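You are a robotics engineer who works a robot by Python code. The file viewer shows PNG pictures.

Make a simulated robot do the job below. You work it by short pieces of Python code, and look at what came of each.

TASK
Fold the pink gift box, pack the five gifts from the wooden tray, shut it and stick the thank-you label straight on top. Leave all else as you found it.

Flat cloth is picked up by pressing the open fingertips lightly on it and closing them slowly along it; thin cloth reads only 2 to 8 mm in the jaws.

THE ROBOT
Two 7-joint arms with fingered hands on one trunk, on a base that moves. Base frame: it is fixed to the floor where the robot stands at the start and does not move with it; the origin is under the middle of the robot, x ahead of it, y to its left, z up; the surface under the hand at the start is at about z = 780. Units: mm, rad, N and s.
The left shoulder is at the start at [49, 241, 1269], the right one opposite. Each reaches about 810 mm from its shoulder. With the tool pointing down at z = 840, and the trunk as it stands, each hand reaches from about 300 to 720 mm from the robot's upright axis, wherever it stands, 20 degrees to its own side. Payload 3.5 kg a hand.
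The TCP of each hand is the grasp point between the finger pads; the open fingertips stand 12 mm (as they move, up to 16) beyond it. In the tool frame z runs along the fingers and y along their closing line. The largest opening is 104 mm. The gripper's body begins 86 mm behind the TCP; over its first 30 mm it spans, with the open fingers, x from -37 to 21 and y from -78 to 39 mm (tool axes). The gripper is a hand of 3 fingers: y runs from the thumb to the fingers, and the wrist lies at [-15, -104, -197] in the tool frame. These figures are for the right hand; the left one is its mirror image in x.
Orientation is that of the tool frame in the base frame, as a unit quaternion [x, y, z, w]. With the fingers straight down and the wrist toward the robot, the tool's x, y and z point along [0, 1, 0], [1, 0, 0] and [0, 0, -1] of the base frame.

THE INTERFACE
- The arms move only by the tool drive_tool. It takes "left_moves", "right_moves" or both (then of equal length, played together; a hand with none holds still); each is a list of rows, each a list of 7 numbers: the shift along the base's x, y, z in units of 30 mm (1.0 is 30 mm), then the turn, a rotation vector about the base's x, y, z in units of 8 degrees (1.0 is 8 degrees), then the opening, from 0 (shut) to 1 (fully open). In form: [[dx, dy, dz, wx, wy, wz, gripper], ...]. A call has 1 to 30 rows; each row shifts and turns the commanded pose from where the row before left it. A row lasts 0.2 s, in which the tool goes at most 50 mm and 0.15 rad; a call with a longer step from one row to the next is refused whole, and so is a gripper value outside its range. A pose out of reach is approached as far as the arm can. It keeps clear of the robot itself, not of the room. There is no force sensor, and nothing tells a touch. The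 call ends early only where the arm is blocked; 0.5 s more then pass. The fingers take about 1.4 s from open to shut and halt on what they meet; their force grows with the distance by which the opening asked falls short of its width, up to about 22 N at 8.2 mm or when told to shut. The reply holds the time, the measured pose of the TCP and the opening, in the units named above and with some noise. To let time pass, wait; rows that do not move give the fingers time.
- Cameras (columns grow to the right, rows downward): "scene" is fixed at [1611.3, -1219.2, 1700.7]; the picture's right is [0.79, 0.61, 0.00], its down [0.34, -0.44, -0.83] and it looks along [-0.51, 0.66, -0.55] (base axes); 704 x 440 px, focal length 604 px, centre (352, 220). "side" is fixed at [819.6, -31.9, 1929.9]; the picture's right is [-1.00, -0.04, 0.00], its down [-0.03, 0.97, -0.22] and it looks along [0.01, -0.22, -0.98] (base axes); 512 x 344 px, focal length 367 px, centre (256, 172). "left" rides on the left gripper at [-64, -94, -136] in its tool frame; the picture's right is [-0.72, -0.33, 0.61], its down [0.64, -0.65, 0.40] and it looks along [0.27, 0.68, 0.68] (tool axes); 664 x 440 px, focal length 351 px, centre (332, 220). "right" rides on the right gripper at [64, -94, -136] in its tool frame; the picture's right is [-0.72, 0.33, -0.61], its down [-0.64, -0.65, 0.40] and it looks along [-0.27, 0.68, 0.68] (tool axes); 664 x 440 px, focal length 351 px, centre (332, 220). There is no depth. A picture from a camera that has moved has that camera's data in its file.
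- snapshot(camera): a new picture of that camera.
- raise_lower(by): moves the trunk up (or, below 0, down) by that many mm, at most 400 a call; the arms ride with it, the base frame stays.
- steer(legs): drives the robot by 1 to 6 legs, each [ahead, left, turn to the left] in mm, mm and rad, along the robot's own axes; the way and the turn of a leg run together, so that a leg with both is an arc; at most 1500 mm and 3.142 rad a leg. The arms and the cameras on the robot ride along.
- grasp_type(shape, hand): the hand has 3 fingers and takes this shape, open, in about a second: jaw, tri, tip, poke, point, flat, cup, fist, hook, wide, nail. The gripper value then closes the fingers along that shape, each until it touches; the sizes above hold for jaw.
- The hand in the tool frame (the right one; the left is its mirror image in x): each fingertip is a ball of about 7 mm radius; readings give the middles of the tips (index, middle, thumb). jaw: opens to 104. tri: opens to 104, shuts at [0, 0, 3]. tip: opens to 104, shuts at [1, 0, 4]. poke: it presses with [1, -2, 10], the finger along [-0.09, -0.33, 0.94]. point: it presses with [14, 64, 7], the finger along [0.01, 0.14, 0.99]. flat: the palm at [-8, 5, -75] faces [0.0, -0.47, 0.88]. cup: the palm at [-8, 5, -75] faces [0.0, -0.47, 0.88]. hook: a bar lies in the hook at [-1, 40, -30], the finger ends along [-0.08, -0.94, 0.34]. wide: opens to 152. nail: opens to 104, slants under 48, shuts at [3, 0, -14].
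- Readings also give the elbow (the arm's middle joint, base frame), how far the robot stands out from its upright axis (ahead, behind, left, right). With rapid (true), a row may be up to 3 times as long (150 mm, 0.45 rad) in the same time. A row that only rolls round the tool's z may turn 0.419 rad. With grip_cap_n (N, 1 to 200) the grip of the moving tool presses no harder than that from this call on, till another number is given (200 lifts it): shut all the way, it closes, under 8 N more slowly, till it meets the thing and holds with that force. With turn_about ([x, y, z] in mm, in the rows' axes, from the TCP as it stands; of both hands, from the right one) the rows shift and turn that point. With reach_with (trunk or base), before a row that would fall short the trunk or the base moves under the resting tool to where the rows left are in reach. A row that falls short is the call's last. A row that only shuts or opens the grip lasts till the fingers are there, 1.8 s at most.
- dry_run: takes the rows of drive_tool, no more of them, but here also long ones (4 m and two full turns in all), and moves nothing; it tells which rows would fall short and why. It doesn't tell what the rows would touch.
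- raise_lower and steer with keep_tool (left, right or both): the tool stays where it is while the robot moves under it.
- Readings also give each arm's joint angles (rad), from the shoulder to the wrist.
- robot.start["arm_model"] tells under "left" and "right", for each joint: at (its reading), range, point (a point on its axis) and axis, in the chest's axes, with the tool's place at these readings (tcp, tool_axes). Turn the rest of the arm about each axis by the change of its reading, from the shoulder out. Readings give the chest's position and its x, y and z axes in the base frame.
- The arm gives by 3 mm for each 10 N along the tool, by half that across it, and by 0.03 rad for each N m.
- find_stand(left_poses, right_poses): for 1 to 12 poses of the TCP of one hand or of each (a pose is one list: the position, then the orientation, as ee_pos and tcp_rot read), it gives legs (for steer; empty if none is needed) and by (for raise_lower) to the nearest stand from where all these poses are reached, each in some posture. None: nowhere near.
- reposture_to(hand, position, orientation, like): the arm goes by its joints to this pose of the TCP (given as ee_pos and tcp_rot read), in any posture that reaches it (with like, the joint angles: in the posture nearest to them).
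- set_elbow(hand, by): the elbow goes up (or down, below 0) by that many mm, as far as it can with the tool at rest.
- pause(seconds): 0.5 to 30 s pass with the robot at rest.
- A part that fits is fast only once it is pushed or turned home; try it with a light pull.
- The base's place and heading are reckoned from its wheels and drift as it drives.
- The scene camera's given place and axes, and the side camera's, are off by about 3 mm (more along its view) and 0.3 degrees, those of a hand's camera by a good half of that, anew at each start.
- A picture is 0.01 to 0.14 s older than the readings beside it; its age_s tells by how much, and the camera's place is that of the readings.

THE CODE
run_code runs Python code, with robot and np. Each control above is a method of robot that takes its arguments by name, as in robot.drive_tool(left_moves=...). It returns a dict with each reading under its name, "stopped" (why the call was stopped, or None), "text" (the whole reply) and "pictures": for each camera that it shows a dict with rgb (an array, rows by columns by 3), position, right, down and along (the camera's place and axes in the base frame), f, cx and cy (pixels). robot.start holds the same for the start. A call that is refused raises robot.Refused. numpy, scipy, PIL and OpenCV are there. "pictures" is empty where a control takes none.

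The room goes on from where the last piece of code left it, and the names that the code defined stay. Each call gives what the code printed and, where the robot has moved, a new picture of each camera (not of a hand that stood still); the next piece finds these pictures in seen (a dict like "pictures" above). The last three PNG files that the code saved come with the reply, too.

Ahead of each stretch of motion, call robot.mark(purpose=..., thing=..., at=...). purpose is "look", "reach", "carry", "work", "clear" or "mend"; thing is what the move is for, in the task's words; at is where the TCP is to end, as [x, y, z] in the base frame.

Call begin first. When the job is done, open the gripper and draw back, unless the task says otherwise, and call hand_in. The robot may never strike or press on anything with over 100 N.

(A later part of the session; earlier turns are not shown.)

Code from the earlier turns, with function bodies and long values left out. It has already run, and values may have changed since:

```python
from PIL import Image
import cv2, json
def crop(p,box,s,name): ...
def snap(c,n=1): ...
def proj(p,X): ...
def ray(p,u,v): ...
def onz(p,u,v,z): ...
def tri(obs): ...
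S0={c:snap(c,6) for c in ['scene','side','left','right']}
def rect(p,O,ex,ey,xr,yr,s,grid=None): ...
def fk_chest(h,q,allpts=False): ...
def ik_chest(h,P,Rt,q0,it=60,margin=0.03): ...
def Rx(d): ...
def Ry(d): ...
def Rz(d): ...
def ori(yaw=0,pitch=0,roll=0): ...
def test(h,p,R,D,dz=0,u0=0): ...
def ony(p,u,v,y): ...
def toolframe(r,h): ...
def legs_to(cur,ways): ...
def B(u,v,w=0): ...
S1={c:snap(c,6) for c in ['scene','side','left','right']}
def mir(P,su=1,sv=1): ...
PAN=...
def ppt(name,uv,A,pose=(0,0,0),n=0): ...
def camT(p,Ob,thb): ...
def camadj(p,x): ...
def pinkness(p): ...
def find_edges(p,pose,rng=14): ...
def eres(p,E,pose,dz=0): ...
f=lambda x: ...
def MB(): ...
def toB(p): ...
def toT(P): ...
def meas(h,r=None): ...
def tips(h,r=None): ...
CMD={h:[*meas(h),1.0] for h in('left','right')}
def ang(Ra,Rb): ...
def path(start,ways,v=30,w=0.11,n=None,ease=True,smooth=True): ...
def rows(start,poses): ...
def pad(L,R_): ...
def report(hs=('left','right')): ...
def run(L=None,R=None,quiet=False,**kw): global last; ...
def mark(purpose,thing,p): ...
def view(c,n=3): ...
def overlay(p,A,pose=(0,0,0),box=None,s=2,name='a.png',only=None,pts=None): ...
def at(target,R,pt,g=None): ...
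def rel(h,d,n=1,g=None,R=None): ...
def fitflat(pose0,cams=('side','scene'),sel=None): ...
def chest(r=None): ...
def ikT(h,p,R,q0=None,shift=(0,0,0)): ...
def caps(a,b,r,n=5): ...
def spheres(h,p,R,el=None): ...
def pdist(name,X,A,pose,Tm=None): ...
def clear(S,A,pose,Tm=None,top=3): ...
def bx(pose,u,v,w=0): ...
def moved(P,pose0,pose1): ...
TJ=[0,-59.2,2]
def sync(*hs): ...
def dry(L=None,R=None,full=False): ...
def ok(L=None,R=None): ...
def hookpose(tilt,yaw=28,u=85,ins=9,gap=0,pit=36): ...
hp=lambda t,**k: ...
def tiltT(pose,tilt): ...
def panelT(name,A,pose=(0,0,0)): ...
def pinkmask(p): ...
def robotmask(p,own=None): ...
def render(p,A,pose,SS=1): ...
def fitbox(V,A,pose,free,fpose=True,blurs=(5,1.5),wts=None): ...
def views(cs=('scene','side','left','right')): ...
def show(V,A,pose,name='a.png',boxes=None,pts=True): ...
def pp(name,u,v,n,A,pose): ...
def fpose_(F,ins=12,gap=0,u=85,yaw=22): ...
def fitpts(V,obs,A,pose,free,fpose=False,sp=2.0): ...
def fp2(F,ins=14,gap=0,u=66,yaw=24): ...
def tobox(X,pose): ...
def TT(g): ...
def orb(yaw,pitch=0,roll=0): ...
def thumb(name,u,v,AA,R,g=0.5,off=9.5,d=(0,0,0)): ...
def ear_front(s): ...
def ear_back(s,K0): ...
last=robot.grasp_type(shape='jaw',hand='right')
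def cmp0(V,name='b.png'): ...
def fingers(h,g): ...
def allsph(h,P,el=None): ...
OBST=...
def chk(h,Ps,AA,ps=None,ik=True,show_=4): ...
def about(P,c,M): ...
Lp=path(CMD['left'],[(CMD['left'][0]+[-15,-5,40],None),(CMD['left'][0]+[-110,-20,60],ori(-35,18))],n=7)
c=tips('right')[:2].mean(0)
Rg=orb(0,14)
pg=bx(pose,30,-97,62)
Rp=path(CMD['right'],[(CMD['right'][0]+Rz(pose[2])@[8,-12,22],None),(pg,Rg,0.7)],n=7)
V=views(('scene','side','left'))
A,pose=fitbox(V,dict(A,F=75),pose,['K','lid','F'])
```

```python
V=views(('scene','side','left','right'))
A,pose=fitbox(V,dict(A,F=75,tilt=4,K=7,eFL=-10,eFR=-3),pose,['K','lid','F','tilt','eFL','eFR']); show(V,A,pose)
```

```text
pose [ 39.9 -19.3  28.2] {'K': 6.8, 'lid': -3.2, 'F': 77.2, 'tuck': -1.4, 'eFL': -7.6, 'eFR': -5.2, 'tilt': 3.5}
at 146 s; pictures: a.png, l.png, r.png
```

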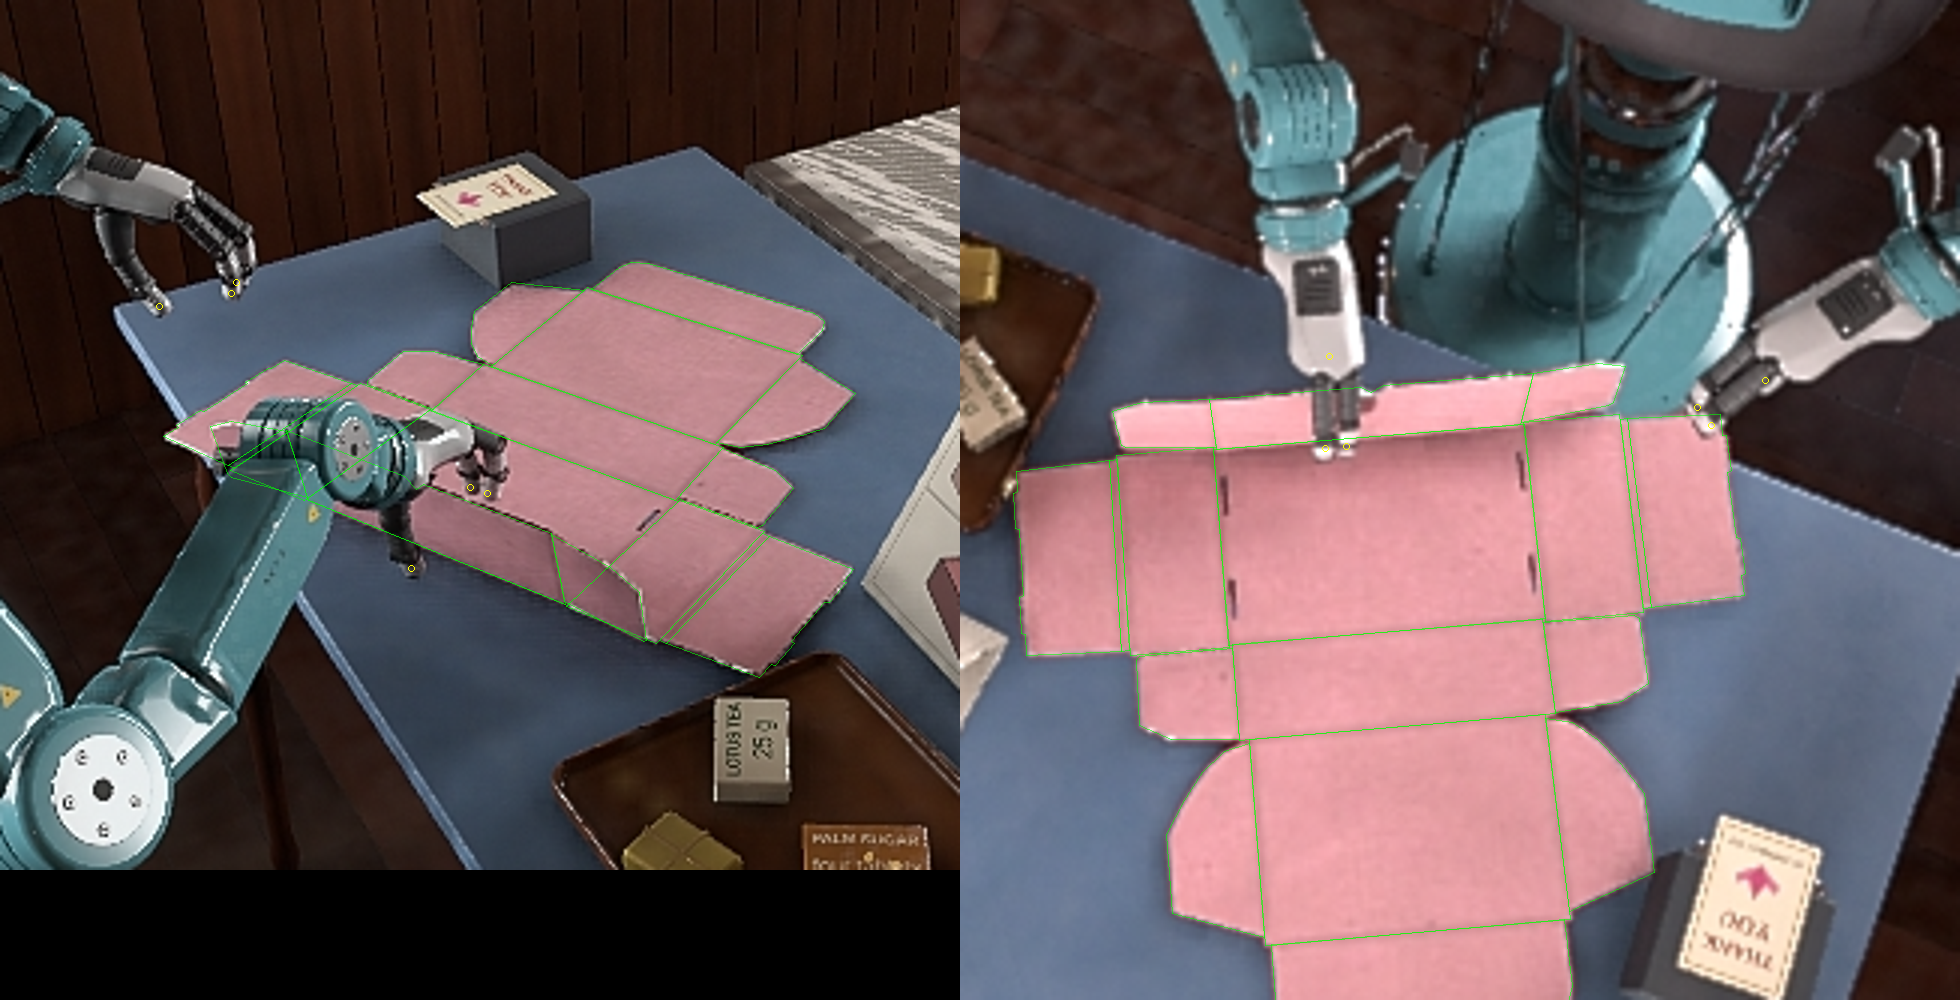

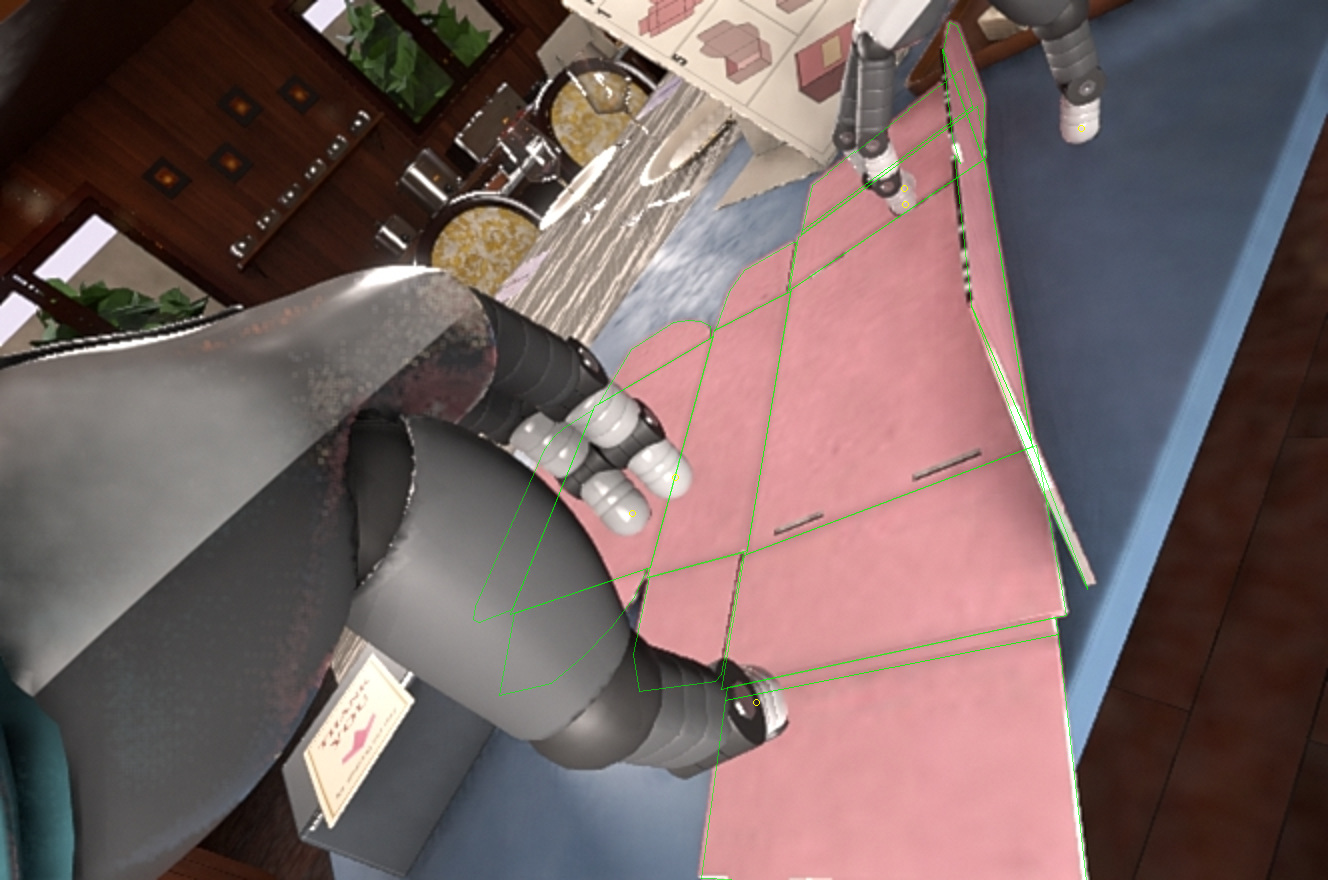

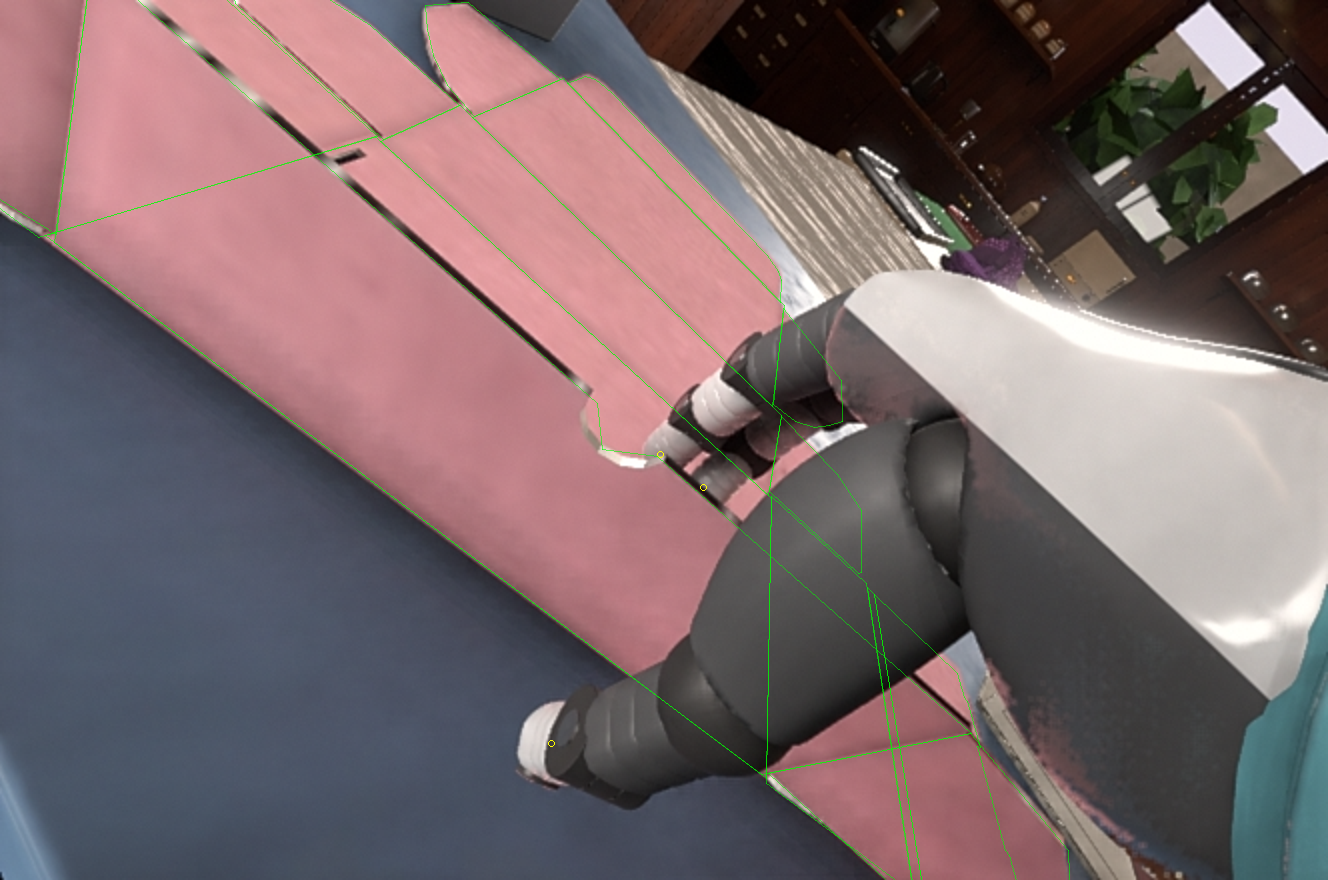

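```python
def boxclear(AA,ps):
    o={}
    for n in PAN:
        P=np.array(PAN[n][3]+[PAN[n][3][0]],float); Q=np.concatenate([np.linspace(a,b,6) for a,b in zip(P,P[1:])]); X=ppt(n,Q,AA,ps)
        for k,(a,b) in OBST.items(): o[k]=min(o.get(k,1e9),round(np.linalg.norm(X-np.clip(X,a,b),axis=1).min()))
    return o
sync('right')
pg=pp('F',38,-81.5-58,0,A,pose); Rg=orb(0,11); pg=pg-Rg@[0,0,3.5]
Rp=path(CMD['right'],[(pg,Rg,0.35)],n=3); Rp+=[(pg,Rg,0.0)]
mark('mend','pink gift box',pg); run(None,Rp,grip_cap_n=14)
G=list(CMD['right']); G[0]=G[0]+[0,0,-4]; p0=pose.copy()
way=[(36,-45,28),(14,-85,22),(2,-122,10),(0,-146,0)]
for w_ in way: print(w_,boxclear(A,w_))
Rp=path(CMD['right'],[moved(G,p0,w_) for w_ in way],v=16,w=0.06)
if ok(None,Rp) and last['right_width']<8:
    mark('mend','pink gift box',Rp[-1][0]); run(None,Rp)
V=views(('scene','side','left')); A,pose=fitbox(V,dict(A,tilt=2),way[-1],['K','lid','F','tilt']); show({c:V[c] for c in('scene','side')},A,pose)
```

```text
right p [118.4 -82.   71.3] err [ 2.  -0.2 -0.4] rot [ 0.1  0.1 -0.2] w 0.2 q [ 0.46  0.53 -0.62  1.9   0.43 -1.03  0.28]
   tips [[111.2, -80.3, 68.7], [125.5, -72.1, 69.4], [122.2, -89.3, 66.3]] tool [[5.6, 4.2, 3.5], [-10.9, 4.9, 2.9], [0.1, -9.1, 3.3]] elb [ 368. -416.  193.]
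(36, -45, 28) {'block': 0, 'label': 63, 'tray': 0, 'card': 29}
(14, -85, 22) {'block': 5, 'label': 62, 'tray': 10, 'card': 84}
(2, -122, 10) {'block': 23, 'label': 79, 'tray': 21, 'card': 138}
(0, -146, 0) {'block': 68, 'label': 113, 'tray': 29, 'card': 98}
dry 14 every row is in reach
right p [  39.8 -238.1   66. ] err [ 1.8 -0.9 -1.7] rot [ 0.2  0.1 -0.1] w 0.2 q [ 0.07  0.19 -0.91  2.24 -0.58 -1.51  0.83]
   tips [[34.5, -235.9, 62.4], [50.4, -231.4, 64.0], [40.6, -247.4, 60.8]] tool [[5.3, 1.5, 4.0], [-10.6, 6.2, 3.3], [-0.8, -10.1, 3.3]] elb [ 269. -524.  137.]
pose [ -17.4 -153.1   11.5] {'K': 7.3, 'lid': -2.3, 'F': 73.7, 'tuck': -1.4, 'eFL': -7.6, 'eFR': -5.2, 'tilt': 2.8}
at 152 s; pictures: scene, right, side, a.png
```

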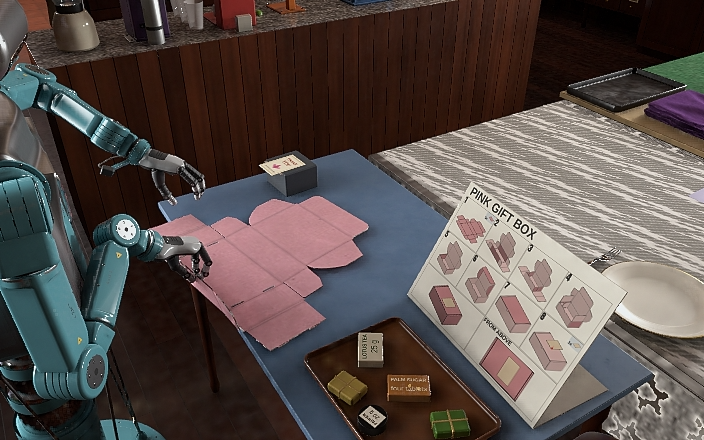

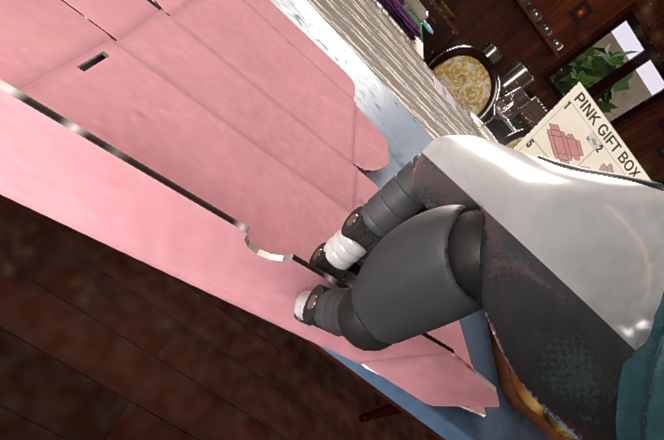

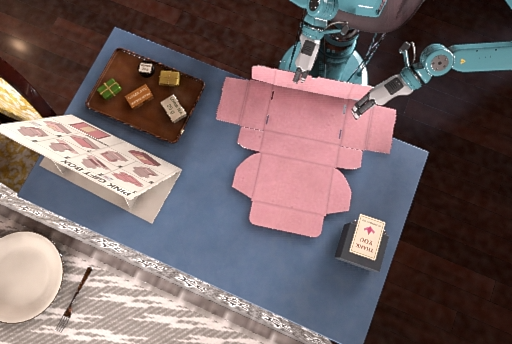

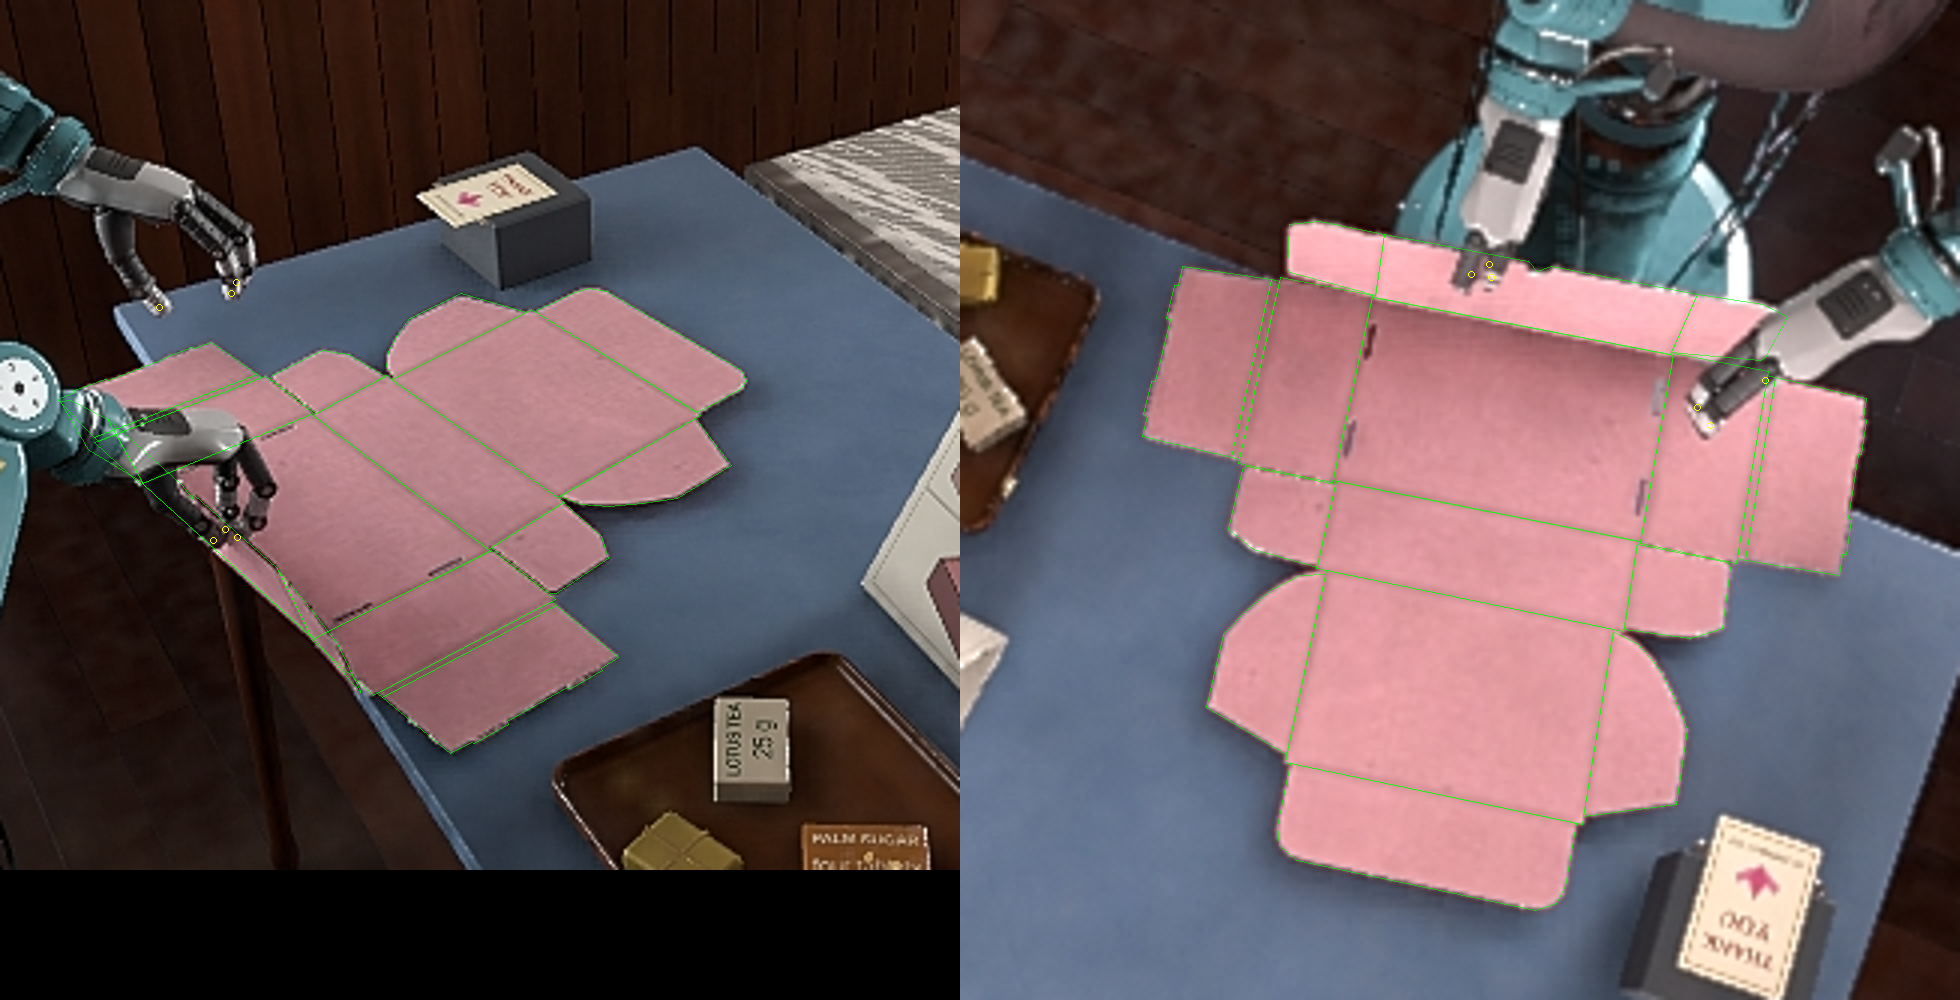

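```python
c=CMD['right'][0].copy()
Rp=path(CMD['right'],[about((c+[0,-3,0],CMD['right'][1],0),c+[0,-3,0],Rz(-11))],n=5)
pn=(2,-146,0); Rl=ori(-35,0); pK=at(bx(pn,-85,122,9),Rl,TJ)[0]; pK[2]=7.5
sync('left')
Lp=path(CMD['left'],[(pK+[-45,-60,110],ori(-35,6),0.9),(pK+[0,0,30],Rl,1.0)],v=28)
chk('left',Lp,A,pn)
if ok(Lp,Rp):
    mark('mend','pink gift box back wall',pK); run(Lp,Rp)
V=views(('scene','side','left')); A,pose=fitbox(V,A,pn,['K','lid','F','tilt']); show({c:V[c] for c in('scene','side')},A,pose)
pK=at(bx(pose,-85,122,9),Rl,TJ)[0]; pK[2]=7.5
for t in(35,40,45): chk('left',[(pK,Rl,1.0)],dict(A,tilt=t,K=t,lid=0,F=76))
```

```text
chk left 12 ikerr 0 [('fing', 'lid', 15, '@11'), ('thumb', 'K', 21, '@11')]
dry 12 every row is in reach
left p [-49.7  22.9  36.1] err [-0.7 -1.6 -1.4] rot [-0.1 -0.2  0.2] w 103.3 q [ 1.36  0.21 -1.73  0.96  1.22 -0.58  0.32]
   tips [[-13.9, 63.6, 32.5], [-25.1, 77.4, 32.5], [-83.3, -26.4, 34.6]] tool [[-6.2, 53.9, 3.6], [10.9, 58.8, 3.6], [-0.6, -59.6, 1.5]] elb [-286. -252.  337.]
right p [  40.  -238.8   66.9] err [ 2.   1.4 -0.8] rot [0.1 0.1 5.4] w 0.2 q [ 0.14  0.2  -0.99  2.21 -0.61 -1.62  0.97]
   tips [[32.8, -234.7, 63.2], [49.9, -231.7, 64.2], [39.5, -246.5, 62.2]] tool [[7.5, 2.6, 4.3], [-9.2, 7.4, 4.2], [-0.3, -8.4, 3.1]] elb [ 270. -510.  138.]
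pose [ -17.2 -153.    10.1] {'K': 8.0, 'lid': -2.1, 'F': 74.4, 'tuck': -1.4, 'eFL': -7.6, 'eFR': -5.2, 'tilt': 2.6}
 chk left 1 ikerr 0 [('fing', 'lid', -6, '@0'), ('thumb', 'K', -6, '@0')]
 chk left 1 ikerr 0 [('fing', 'lid', -6, '@0'), ('thumb', 'K', -6, '@0'), ('cam', 'F', 28, '@0')]
 chk left 1 ikerr 0 [('fing', 'lid', -6, '@0'), ('thumb', 'K', -6, '@0'), ('cam', 'F', 17, '@0'), ('fore', 'eFL', 29, '@0')]
at 155 s; pictures: scene, right, left, side, a.png
```

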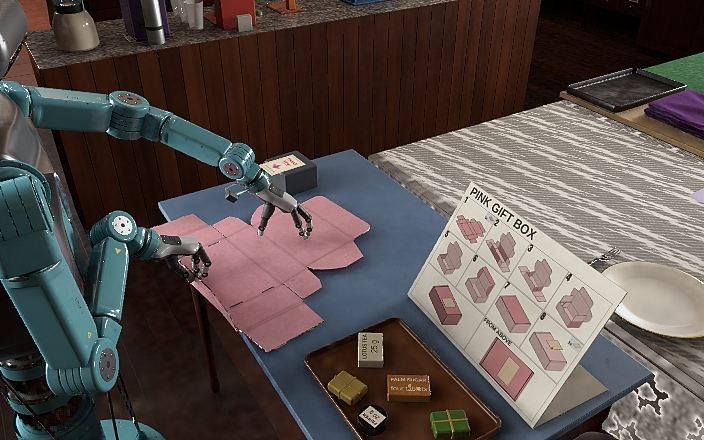

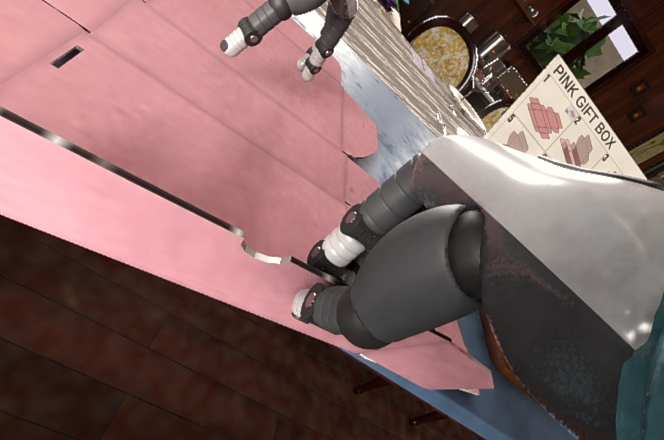

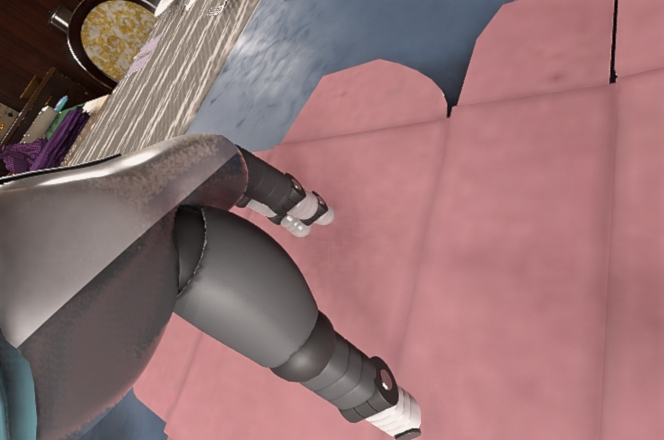

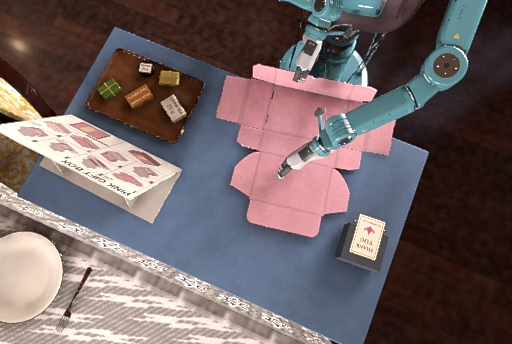

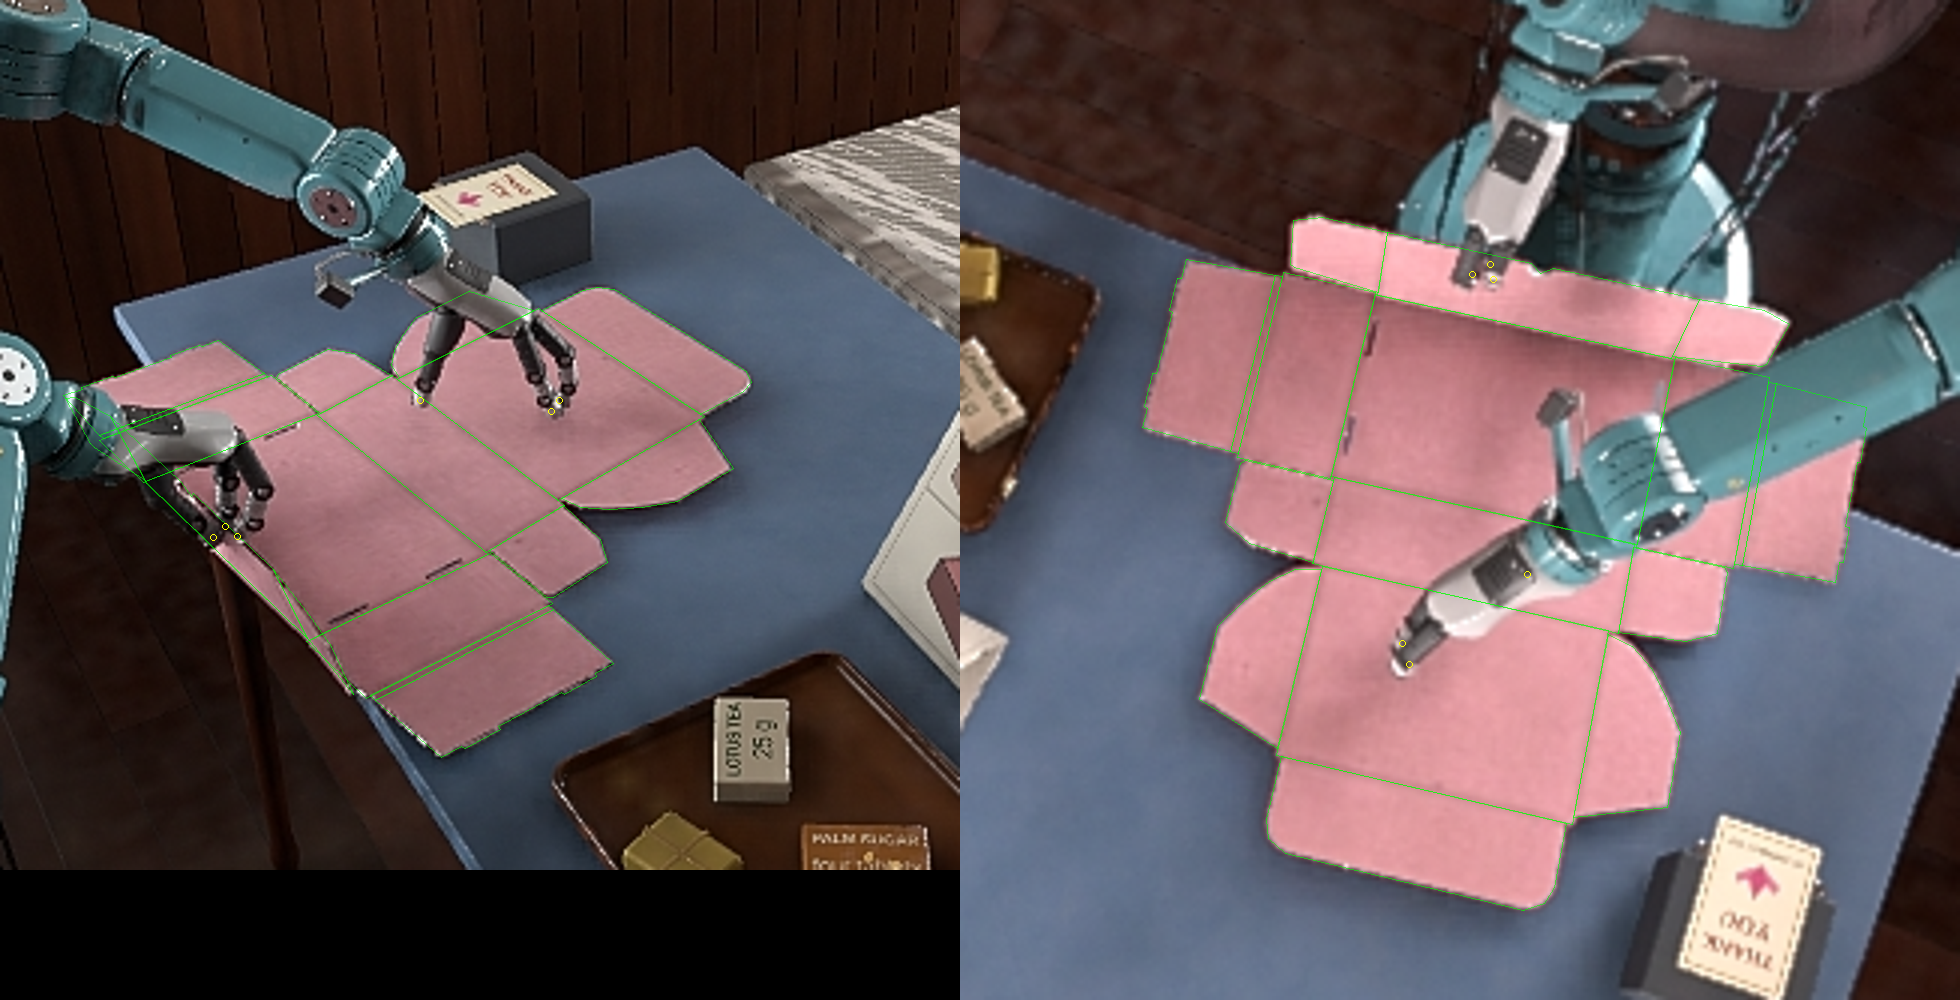

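```python
Lp=path(CMD['left'],[(pK+[0,0,9],Rl)],n=4); Lp+=path(Lp[-1],[(pK,None)],n=2)
p_,R_=meas('right'); t0_=A['tilt']; cK=bx(pose,0,81.5,1)
def tiltR(t,pit): 
    M=Rz(pose[2])@Rx(-(t-t0_))@Rz(-pose[2]); return (cK+M@(p_-cK),orb(0,pit),0.0)
Rp=path(CMD['right'],[tiltR(t0_,11)],n=4)
Rq=path(Rp[-1],[tiltR(t,11-0.45*t) for t in(10,20,30,37,43)],v=16)
if ok(Lp,Rp+Rq):
    run(Lp,Rp); mark('mend','pink gift box back wall',Rq[-1][0]); run(None,Rq); last=robot.pause(seconds=6)
V=views(('scene','side')); A,pose=fitbox(V,dict(A,tilt=42,K=42,lid=0),pose,['K','F','tilt']); show(V,A,pose)
```

```text
dry 14 every row is in reach
left p [-88.8   3.2  11.6] err [-0.5  2.5  4.1] rot [ 0.7 -0.5  0.3] w 101.9 q [ 1.31  0.35 -1.74  1.12  1.09 -0.52  0.41]
   tips [[-53.0, 44.0, 8.9], [-64.6, 58.2, 10.5], [-122.4, -46.5, 8.0]] tool [[-6.2, 53.9, 3.6], [11.4, 59.0, 2.0], [-0.7, -60.0, 2.6]] elb [-330. -269.  325.]
right p [  42.6 -238.    66.9] err [2.7 0.9 0. ] rot [ 0.2 -0.   5.4] w 0.2 q [ 0.19  0.41 -0.95  2.3  -0.29 -1.39  0.79]
   tips [[36.7, -234.3, 62.6], [50.6, -230.6, 64.6], [40.6, -245.6, 61.9]] tool [[4.7, 4.2, 5.2], [-9.6, 4.5, 3.2], [4.0, -7.6, 3.6]] elb [ 334. -490.  154.]
right p [  27.6 -156.3  166.9] err [ 2.5 -0.9  1.6] rot [-1.   1.7  4.8] w 0.2 q [ 0.79  0.21 -0.79  2.03  0.42 -1.89  0.74]
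   tips [[22.3, -155.1, 162.8], [35.7, -150.1, 162.7], [28.8, -166.9, 165.4]] tool [[4.7, 3.1, 3.8], [-9.6, 4.5, 3.2], [1.5, -10.2, 3.2]] elb [ 272. -326.  220.]
pose [ -13.9 -150.8   10.7] {'K': 42.7, 'lid': 0.0, 'F': 71.7, 'tuck': -1.4, 'eFL': -7.6, 'eFR': -5.2, 'tilt': 42.3}
at 167 s; pictures: scene, right, left, side, a.png
```

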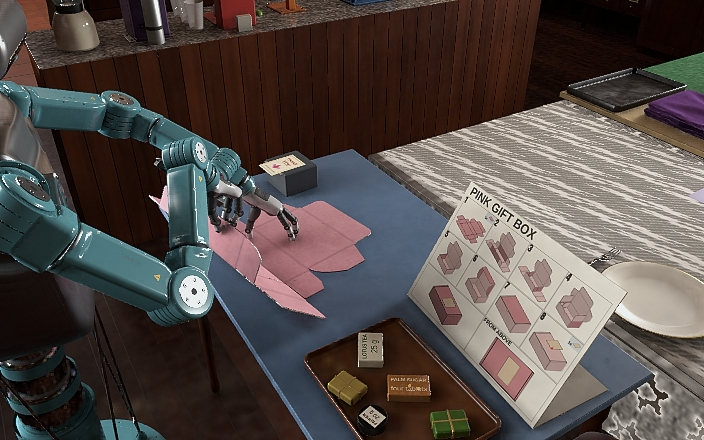

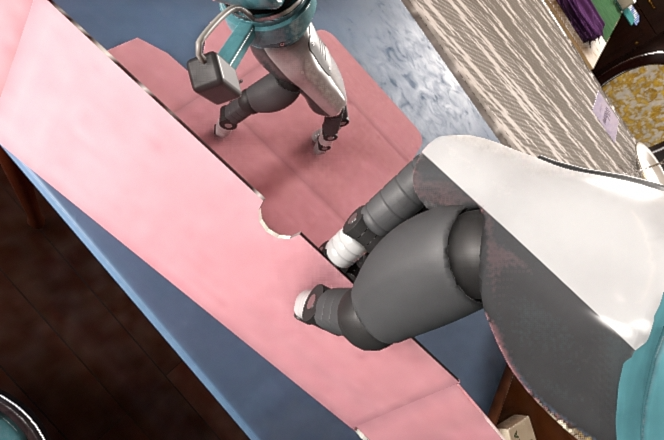

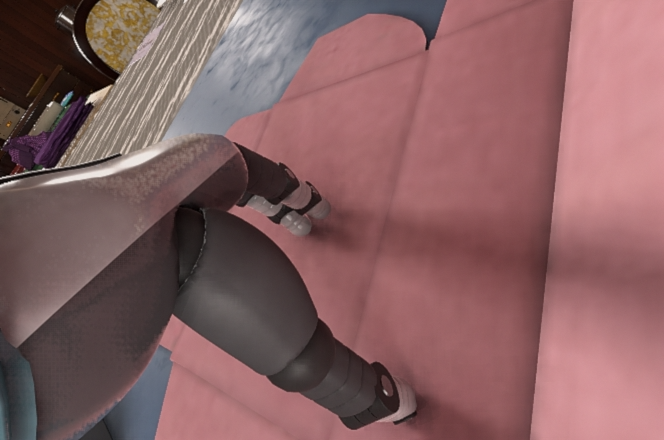

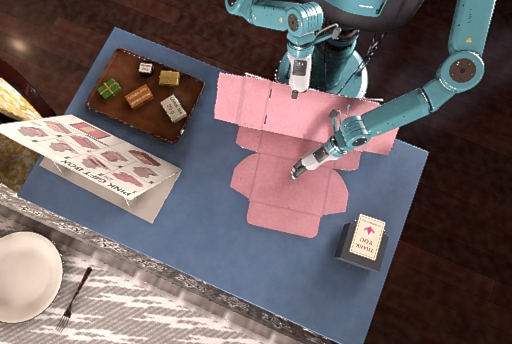

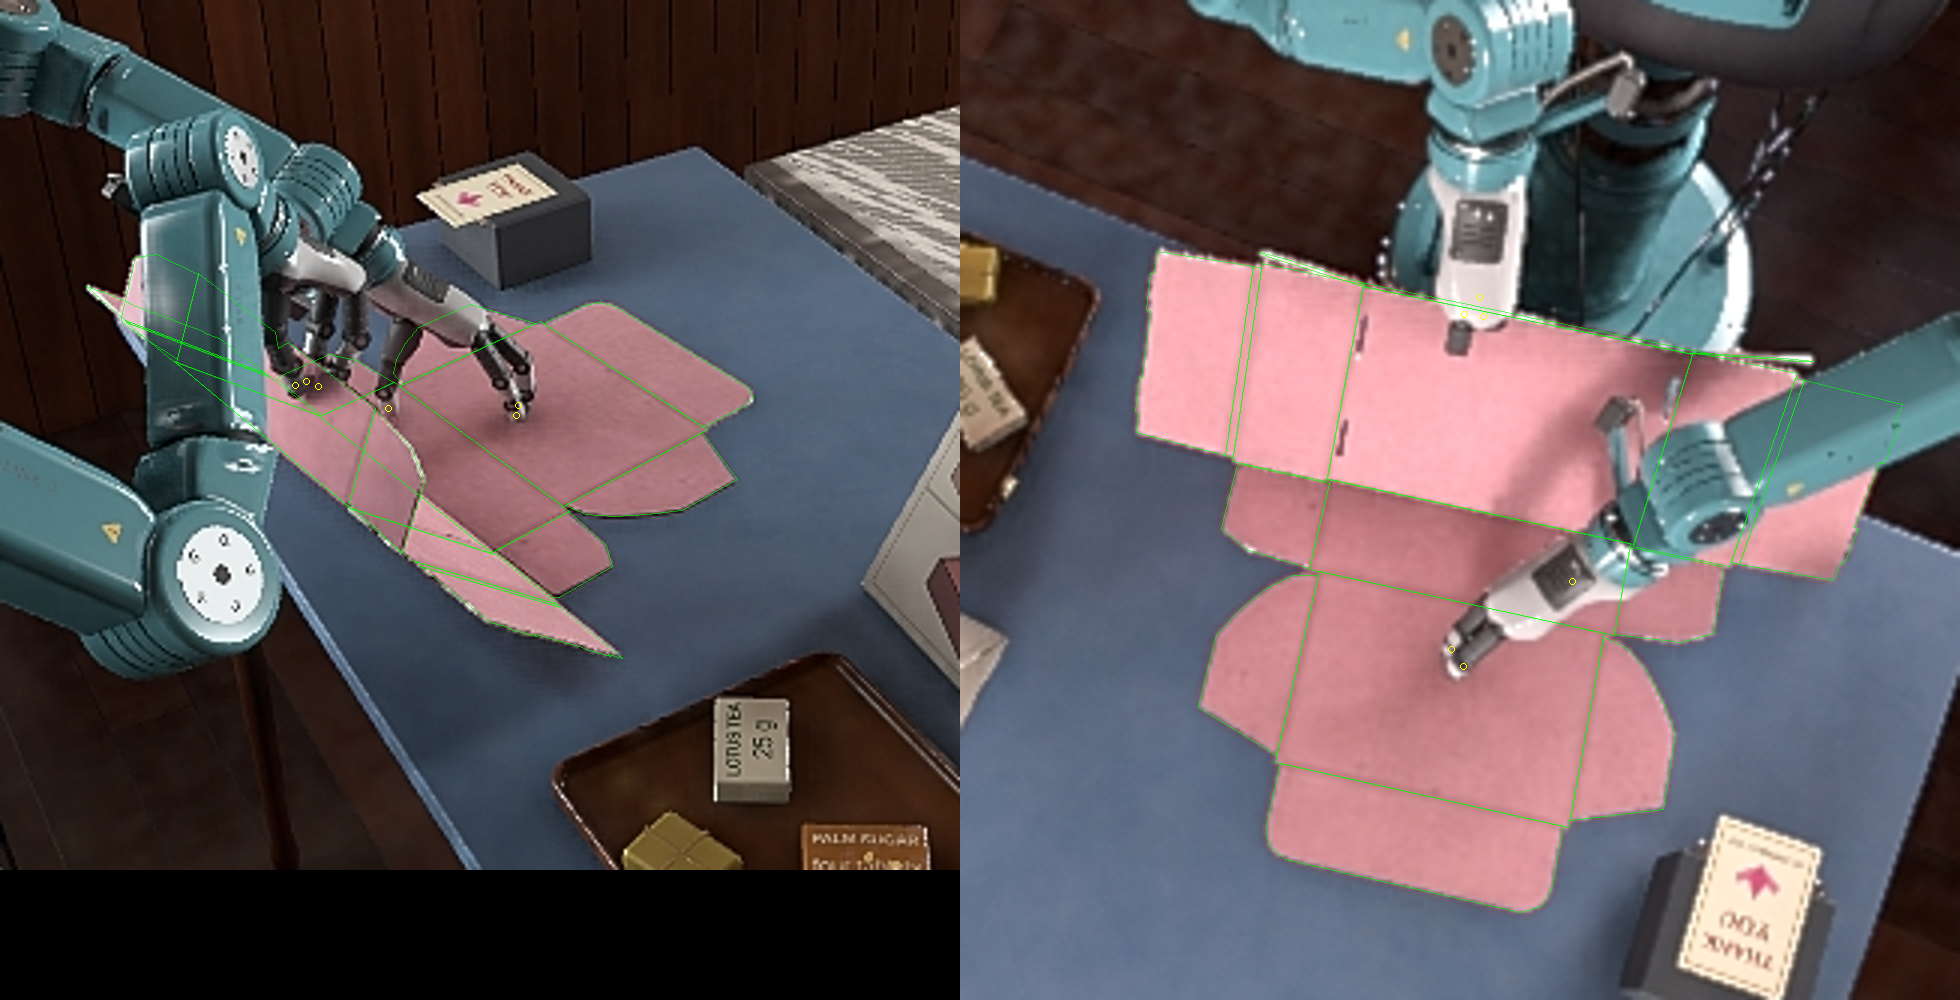

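```python
last=robot.pause(seconds=20); sync('right')
p_=CMD['right'][0].copy(); t0_=A['tilt']; cK=bx(pose,0,81.5,1)
N=12; ts=np.r_[t0_,t0_,np.linspace(t0_,0.5,9)[1:],0.5,0.5]
Rp=[tiltR(t,11-0.45*t) for t in ts]; Rp[0]=Rp[1]=tuple(CMD['right']); Rp=[(p,Rz(2)@R if i>1 else R,g) for i,(p,R,g) in enumerate(Rp)]
Rl=orb(-68,0); pH=bx(pose,-38,36,6.5)
Lp=path(CMD['left'],[(CMD['left'][0]+[0,0,50],None,0.9),(bx(pose,-50,105,105),orb(-55),0.8),(pH+[0,3,55],Rl,0.8),(pH+[0,0,10],Rl,0.8)],n=N); Lp+=path(Lp[-1],[(pH,None)],n=2)
for i in(1,3,5,7,9,11): chk('left',[Lp[i]],dict(A,tilt=ts[i],K=max(ts[i],34)),ik=False,show_=1)
if ok(Lp,Rp):
    mark('mend','pink gift box',Rp[-1][0]); run(Lp,Rp)
A.pop('tilt'); V=views(('scene','side')); A,pose=fitbox(V,dict(A,K=22,lid=-2),pose,['K','lid','F']); show(V,A,pose)
```

```text
chk left 1 ikerr 0 [('cam', 'F', 24, '@0'), ('fing', 'lid', 30, '@0'), ('thumb', 'K', 30, '@0')]
 chk left 1 ikerr 0 []
 chk left 1 ikerr 0 []
 chk left 1 ikerr 0 []
 chk left 1 ikerr 0 []
 chk left 1 ikerr 0 [('thumb', 'base', 2, '@0'), ('fing', 'base', 3, '@0')]
dry 14 every row is in reach
left p [ -58.6 -121.    12.6] err [-0.7  1.5  6.1] rot [ 0.5 -0.4  0.1] w 80.5 q [ 1.32  0.52 -1.83  1.6   0.97 -0.52  0.35]
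   tips [[-14.5, -100.2, 8.5], [-26.3, -85.5, 9.7], [-100.8, -148.3, 8.8]] tool [[-6.5, 48.3, 4.6], [12.3, 46.4, 3.4], [-0.1, -50.3, 3.3]] elb [-378. -286.  332.]
right p [  42.7 -237.8   59.4] err [-0.5  2.2 -0.1] rot [ 0.4 -0.  -0.1] w 0.2 q [ 0.38  0.5  -1.17  2.28 -0.29 -1.47  1.04]
   tips [[37.9, -235.3, 56.8], [52.2, -230.4, 58.1], [44.2, -245.3, 54.7]] tool [[4.1, 3.0, 3.2], [-10.9, 4.8, 2.3], [0.2, -8.4, 3.1]] elb [ 351. -447.  171.]
pose [ -15.6 -152.2   12.5] {'K': 10.3, 'lid': 0.2, 'F': 74.7, 'tuck': -1.4, 'eFL': -7.6, 'eFR': -5.2}
at 194 s; pictures: scene, right, left, side, a.png
```

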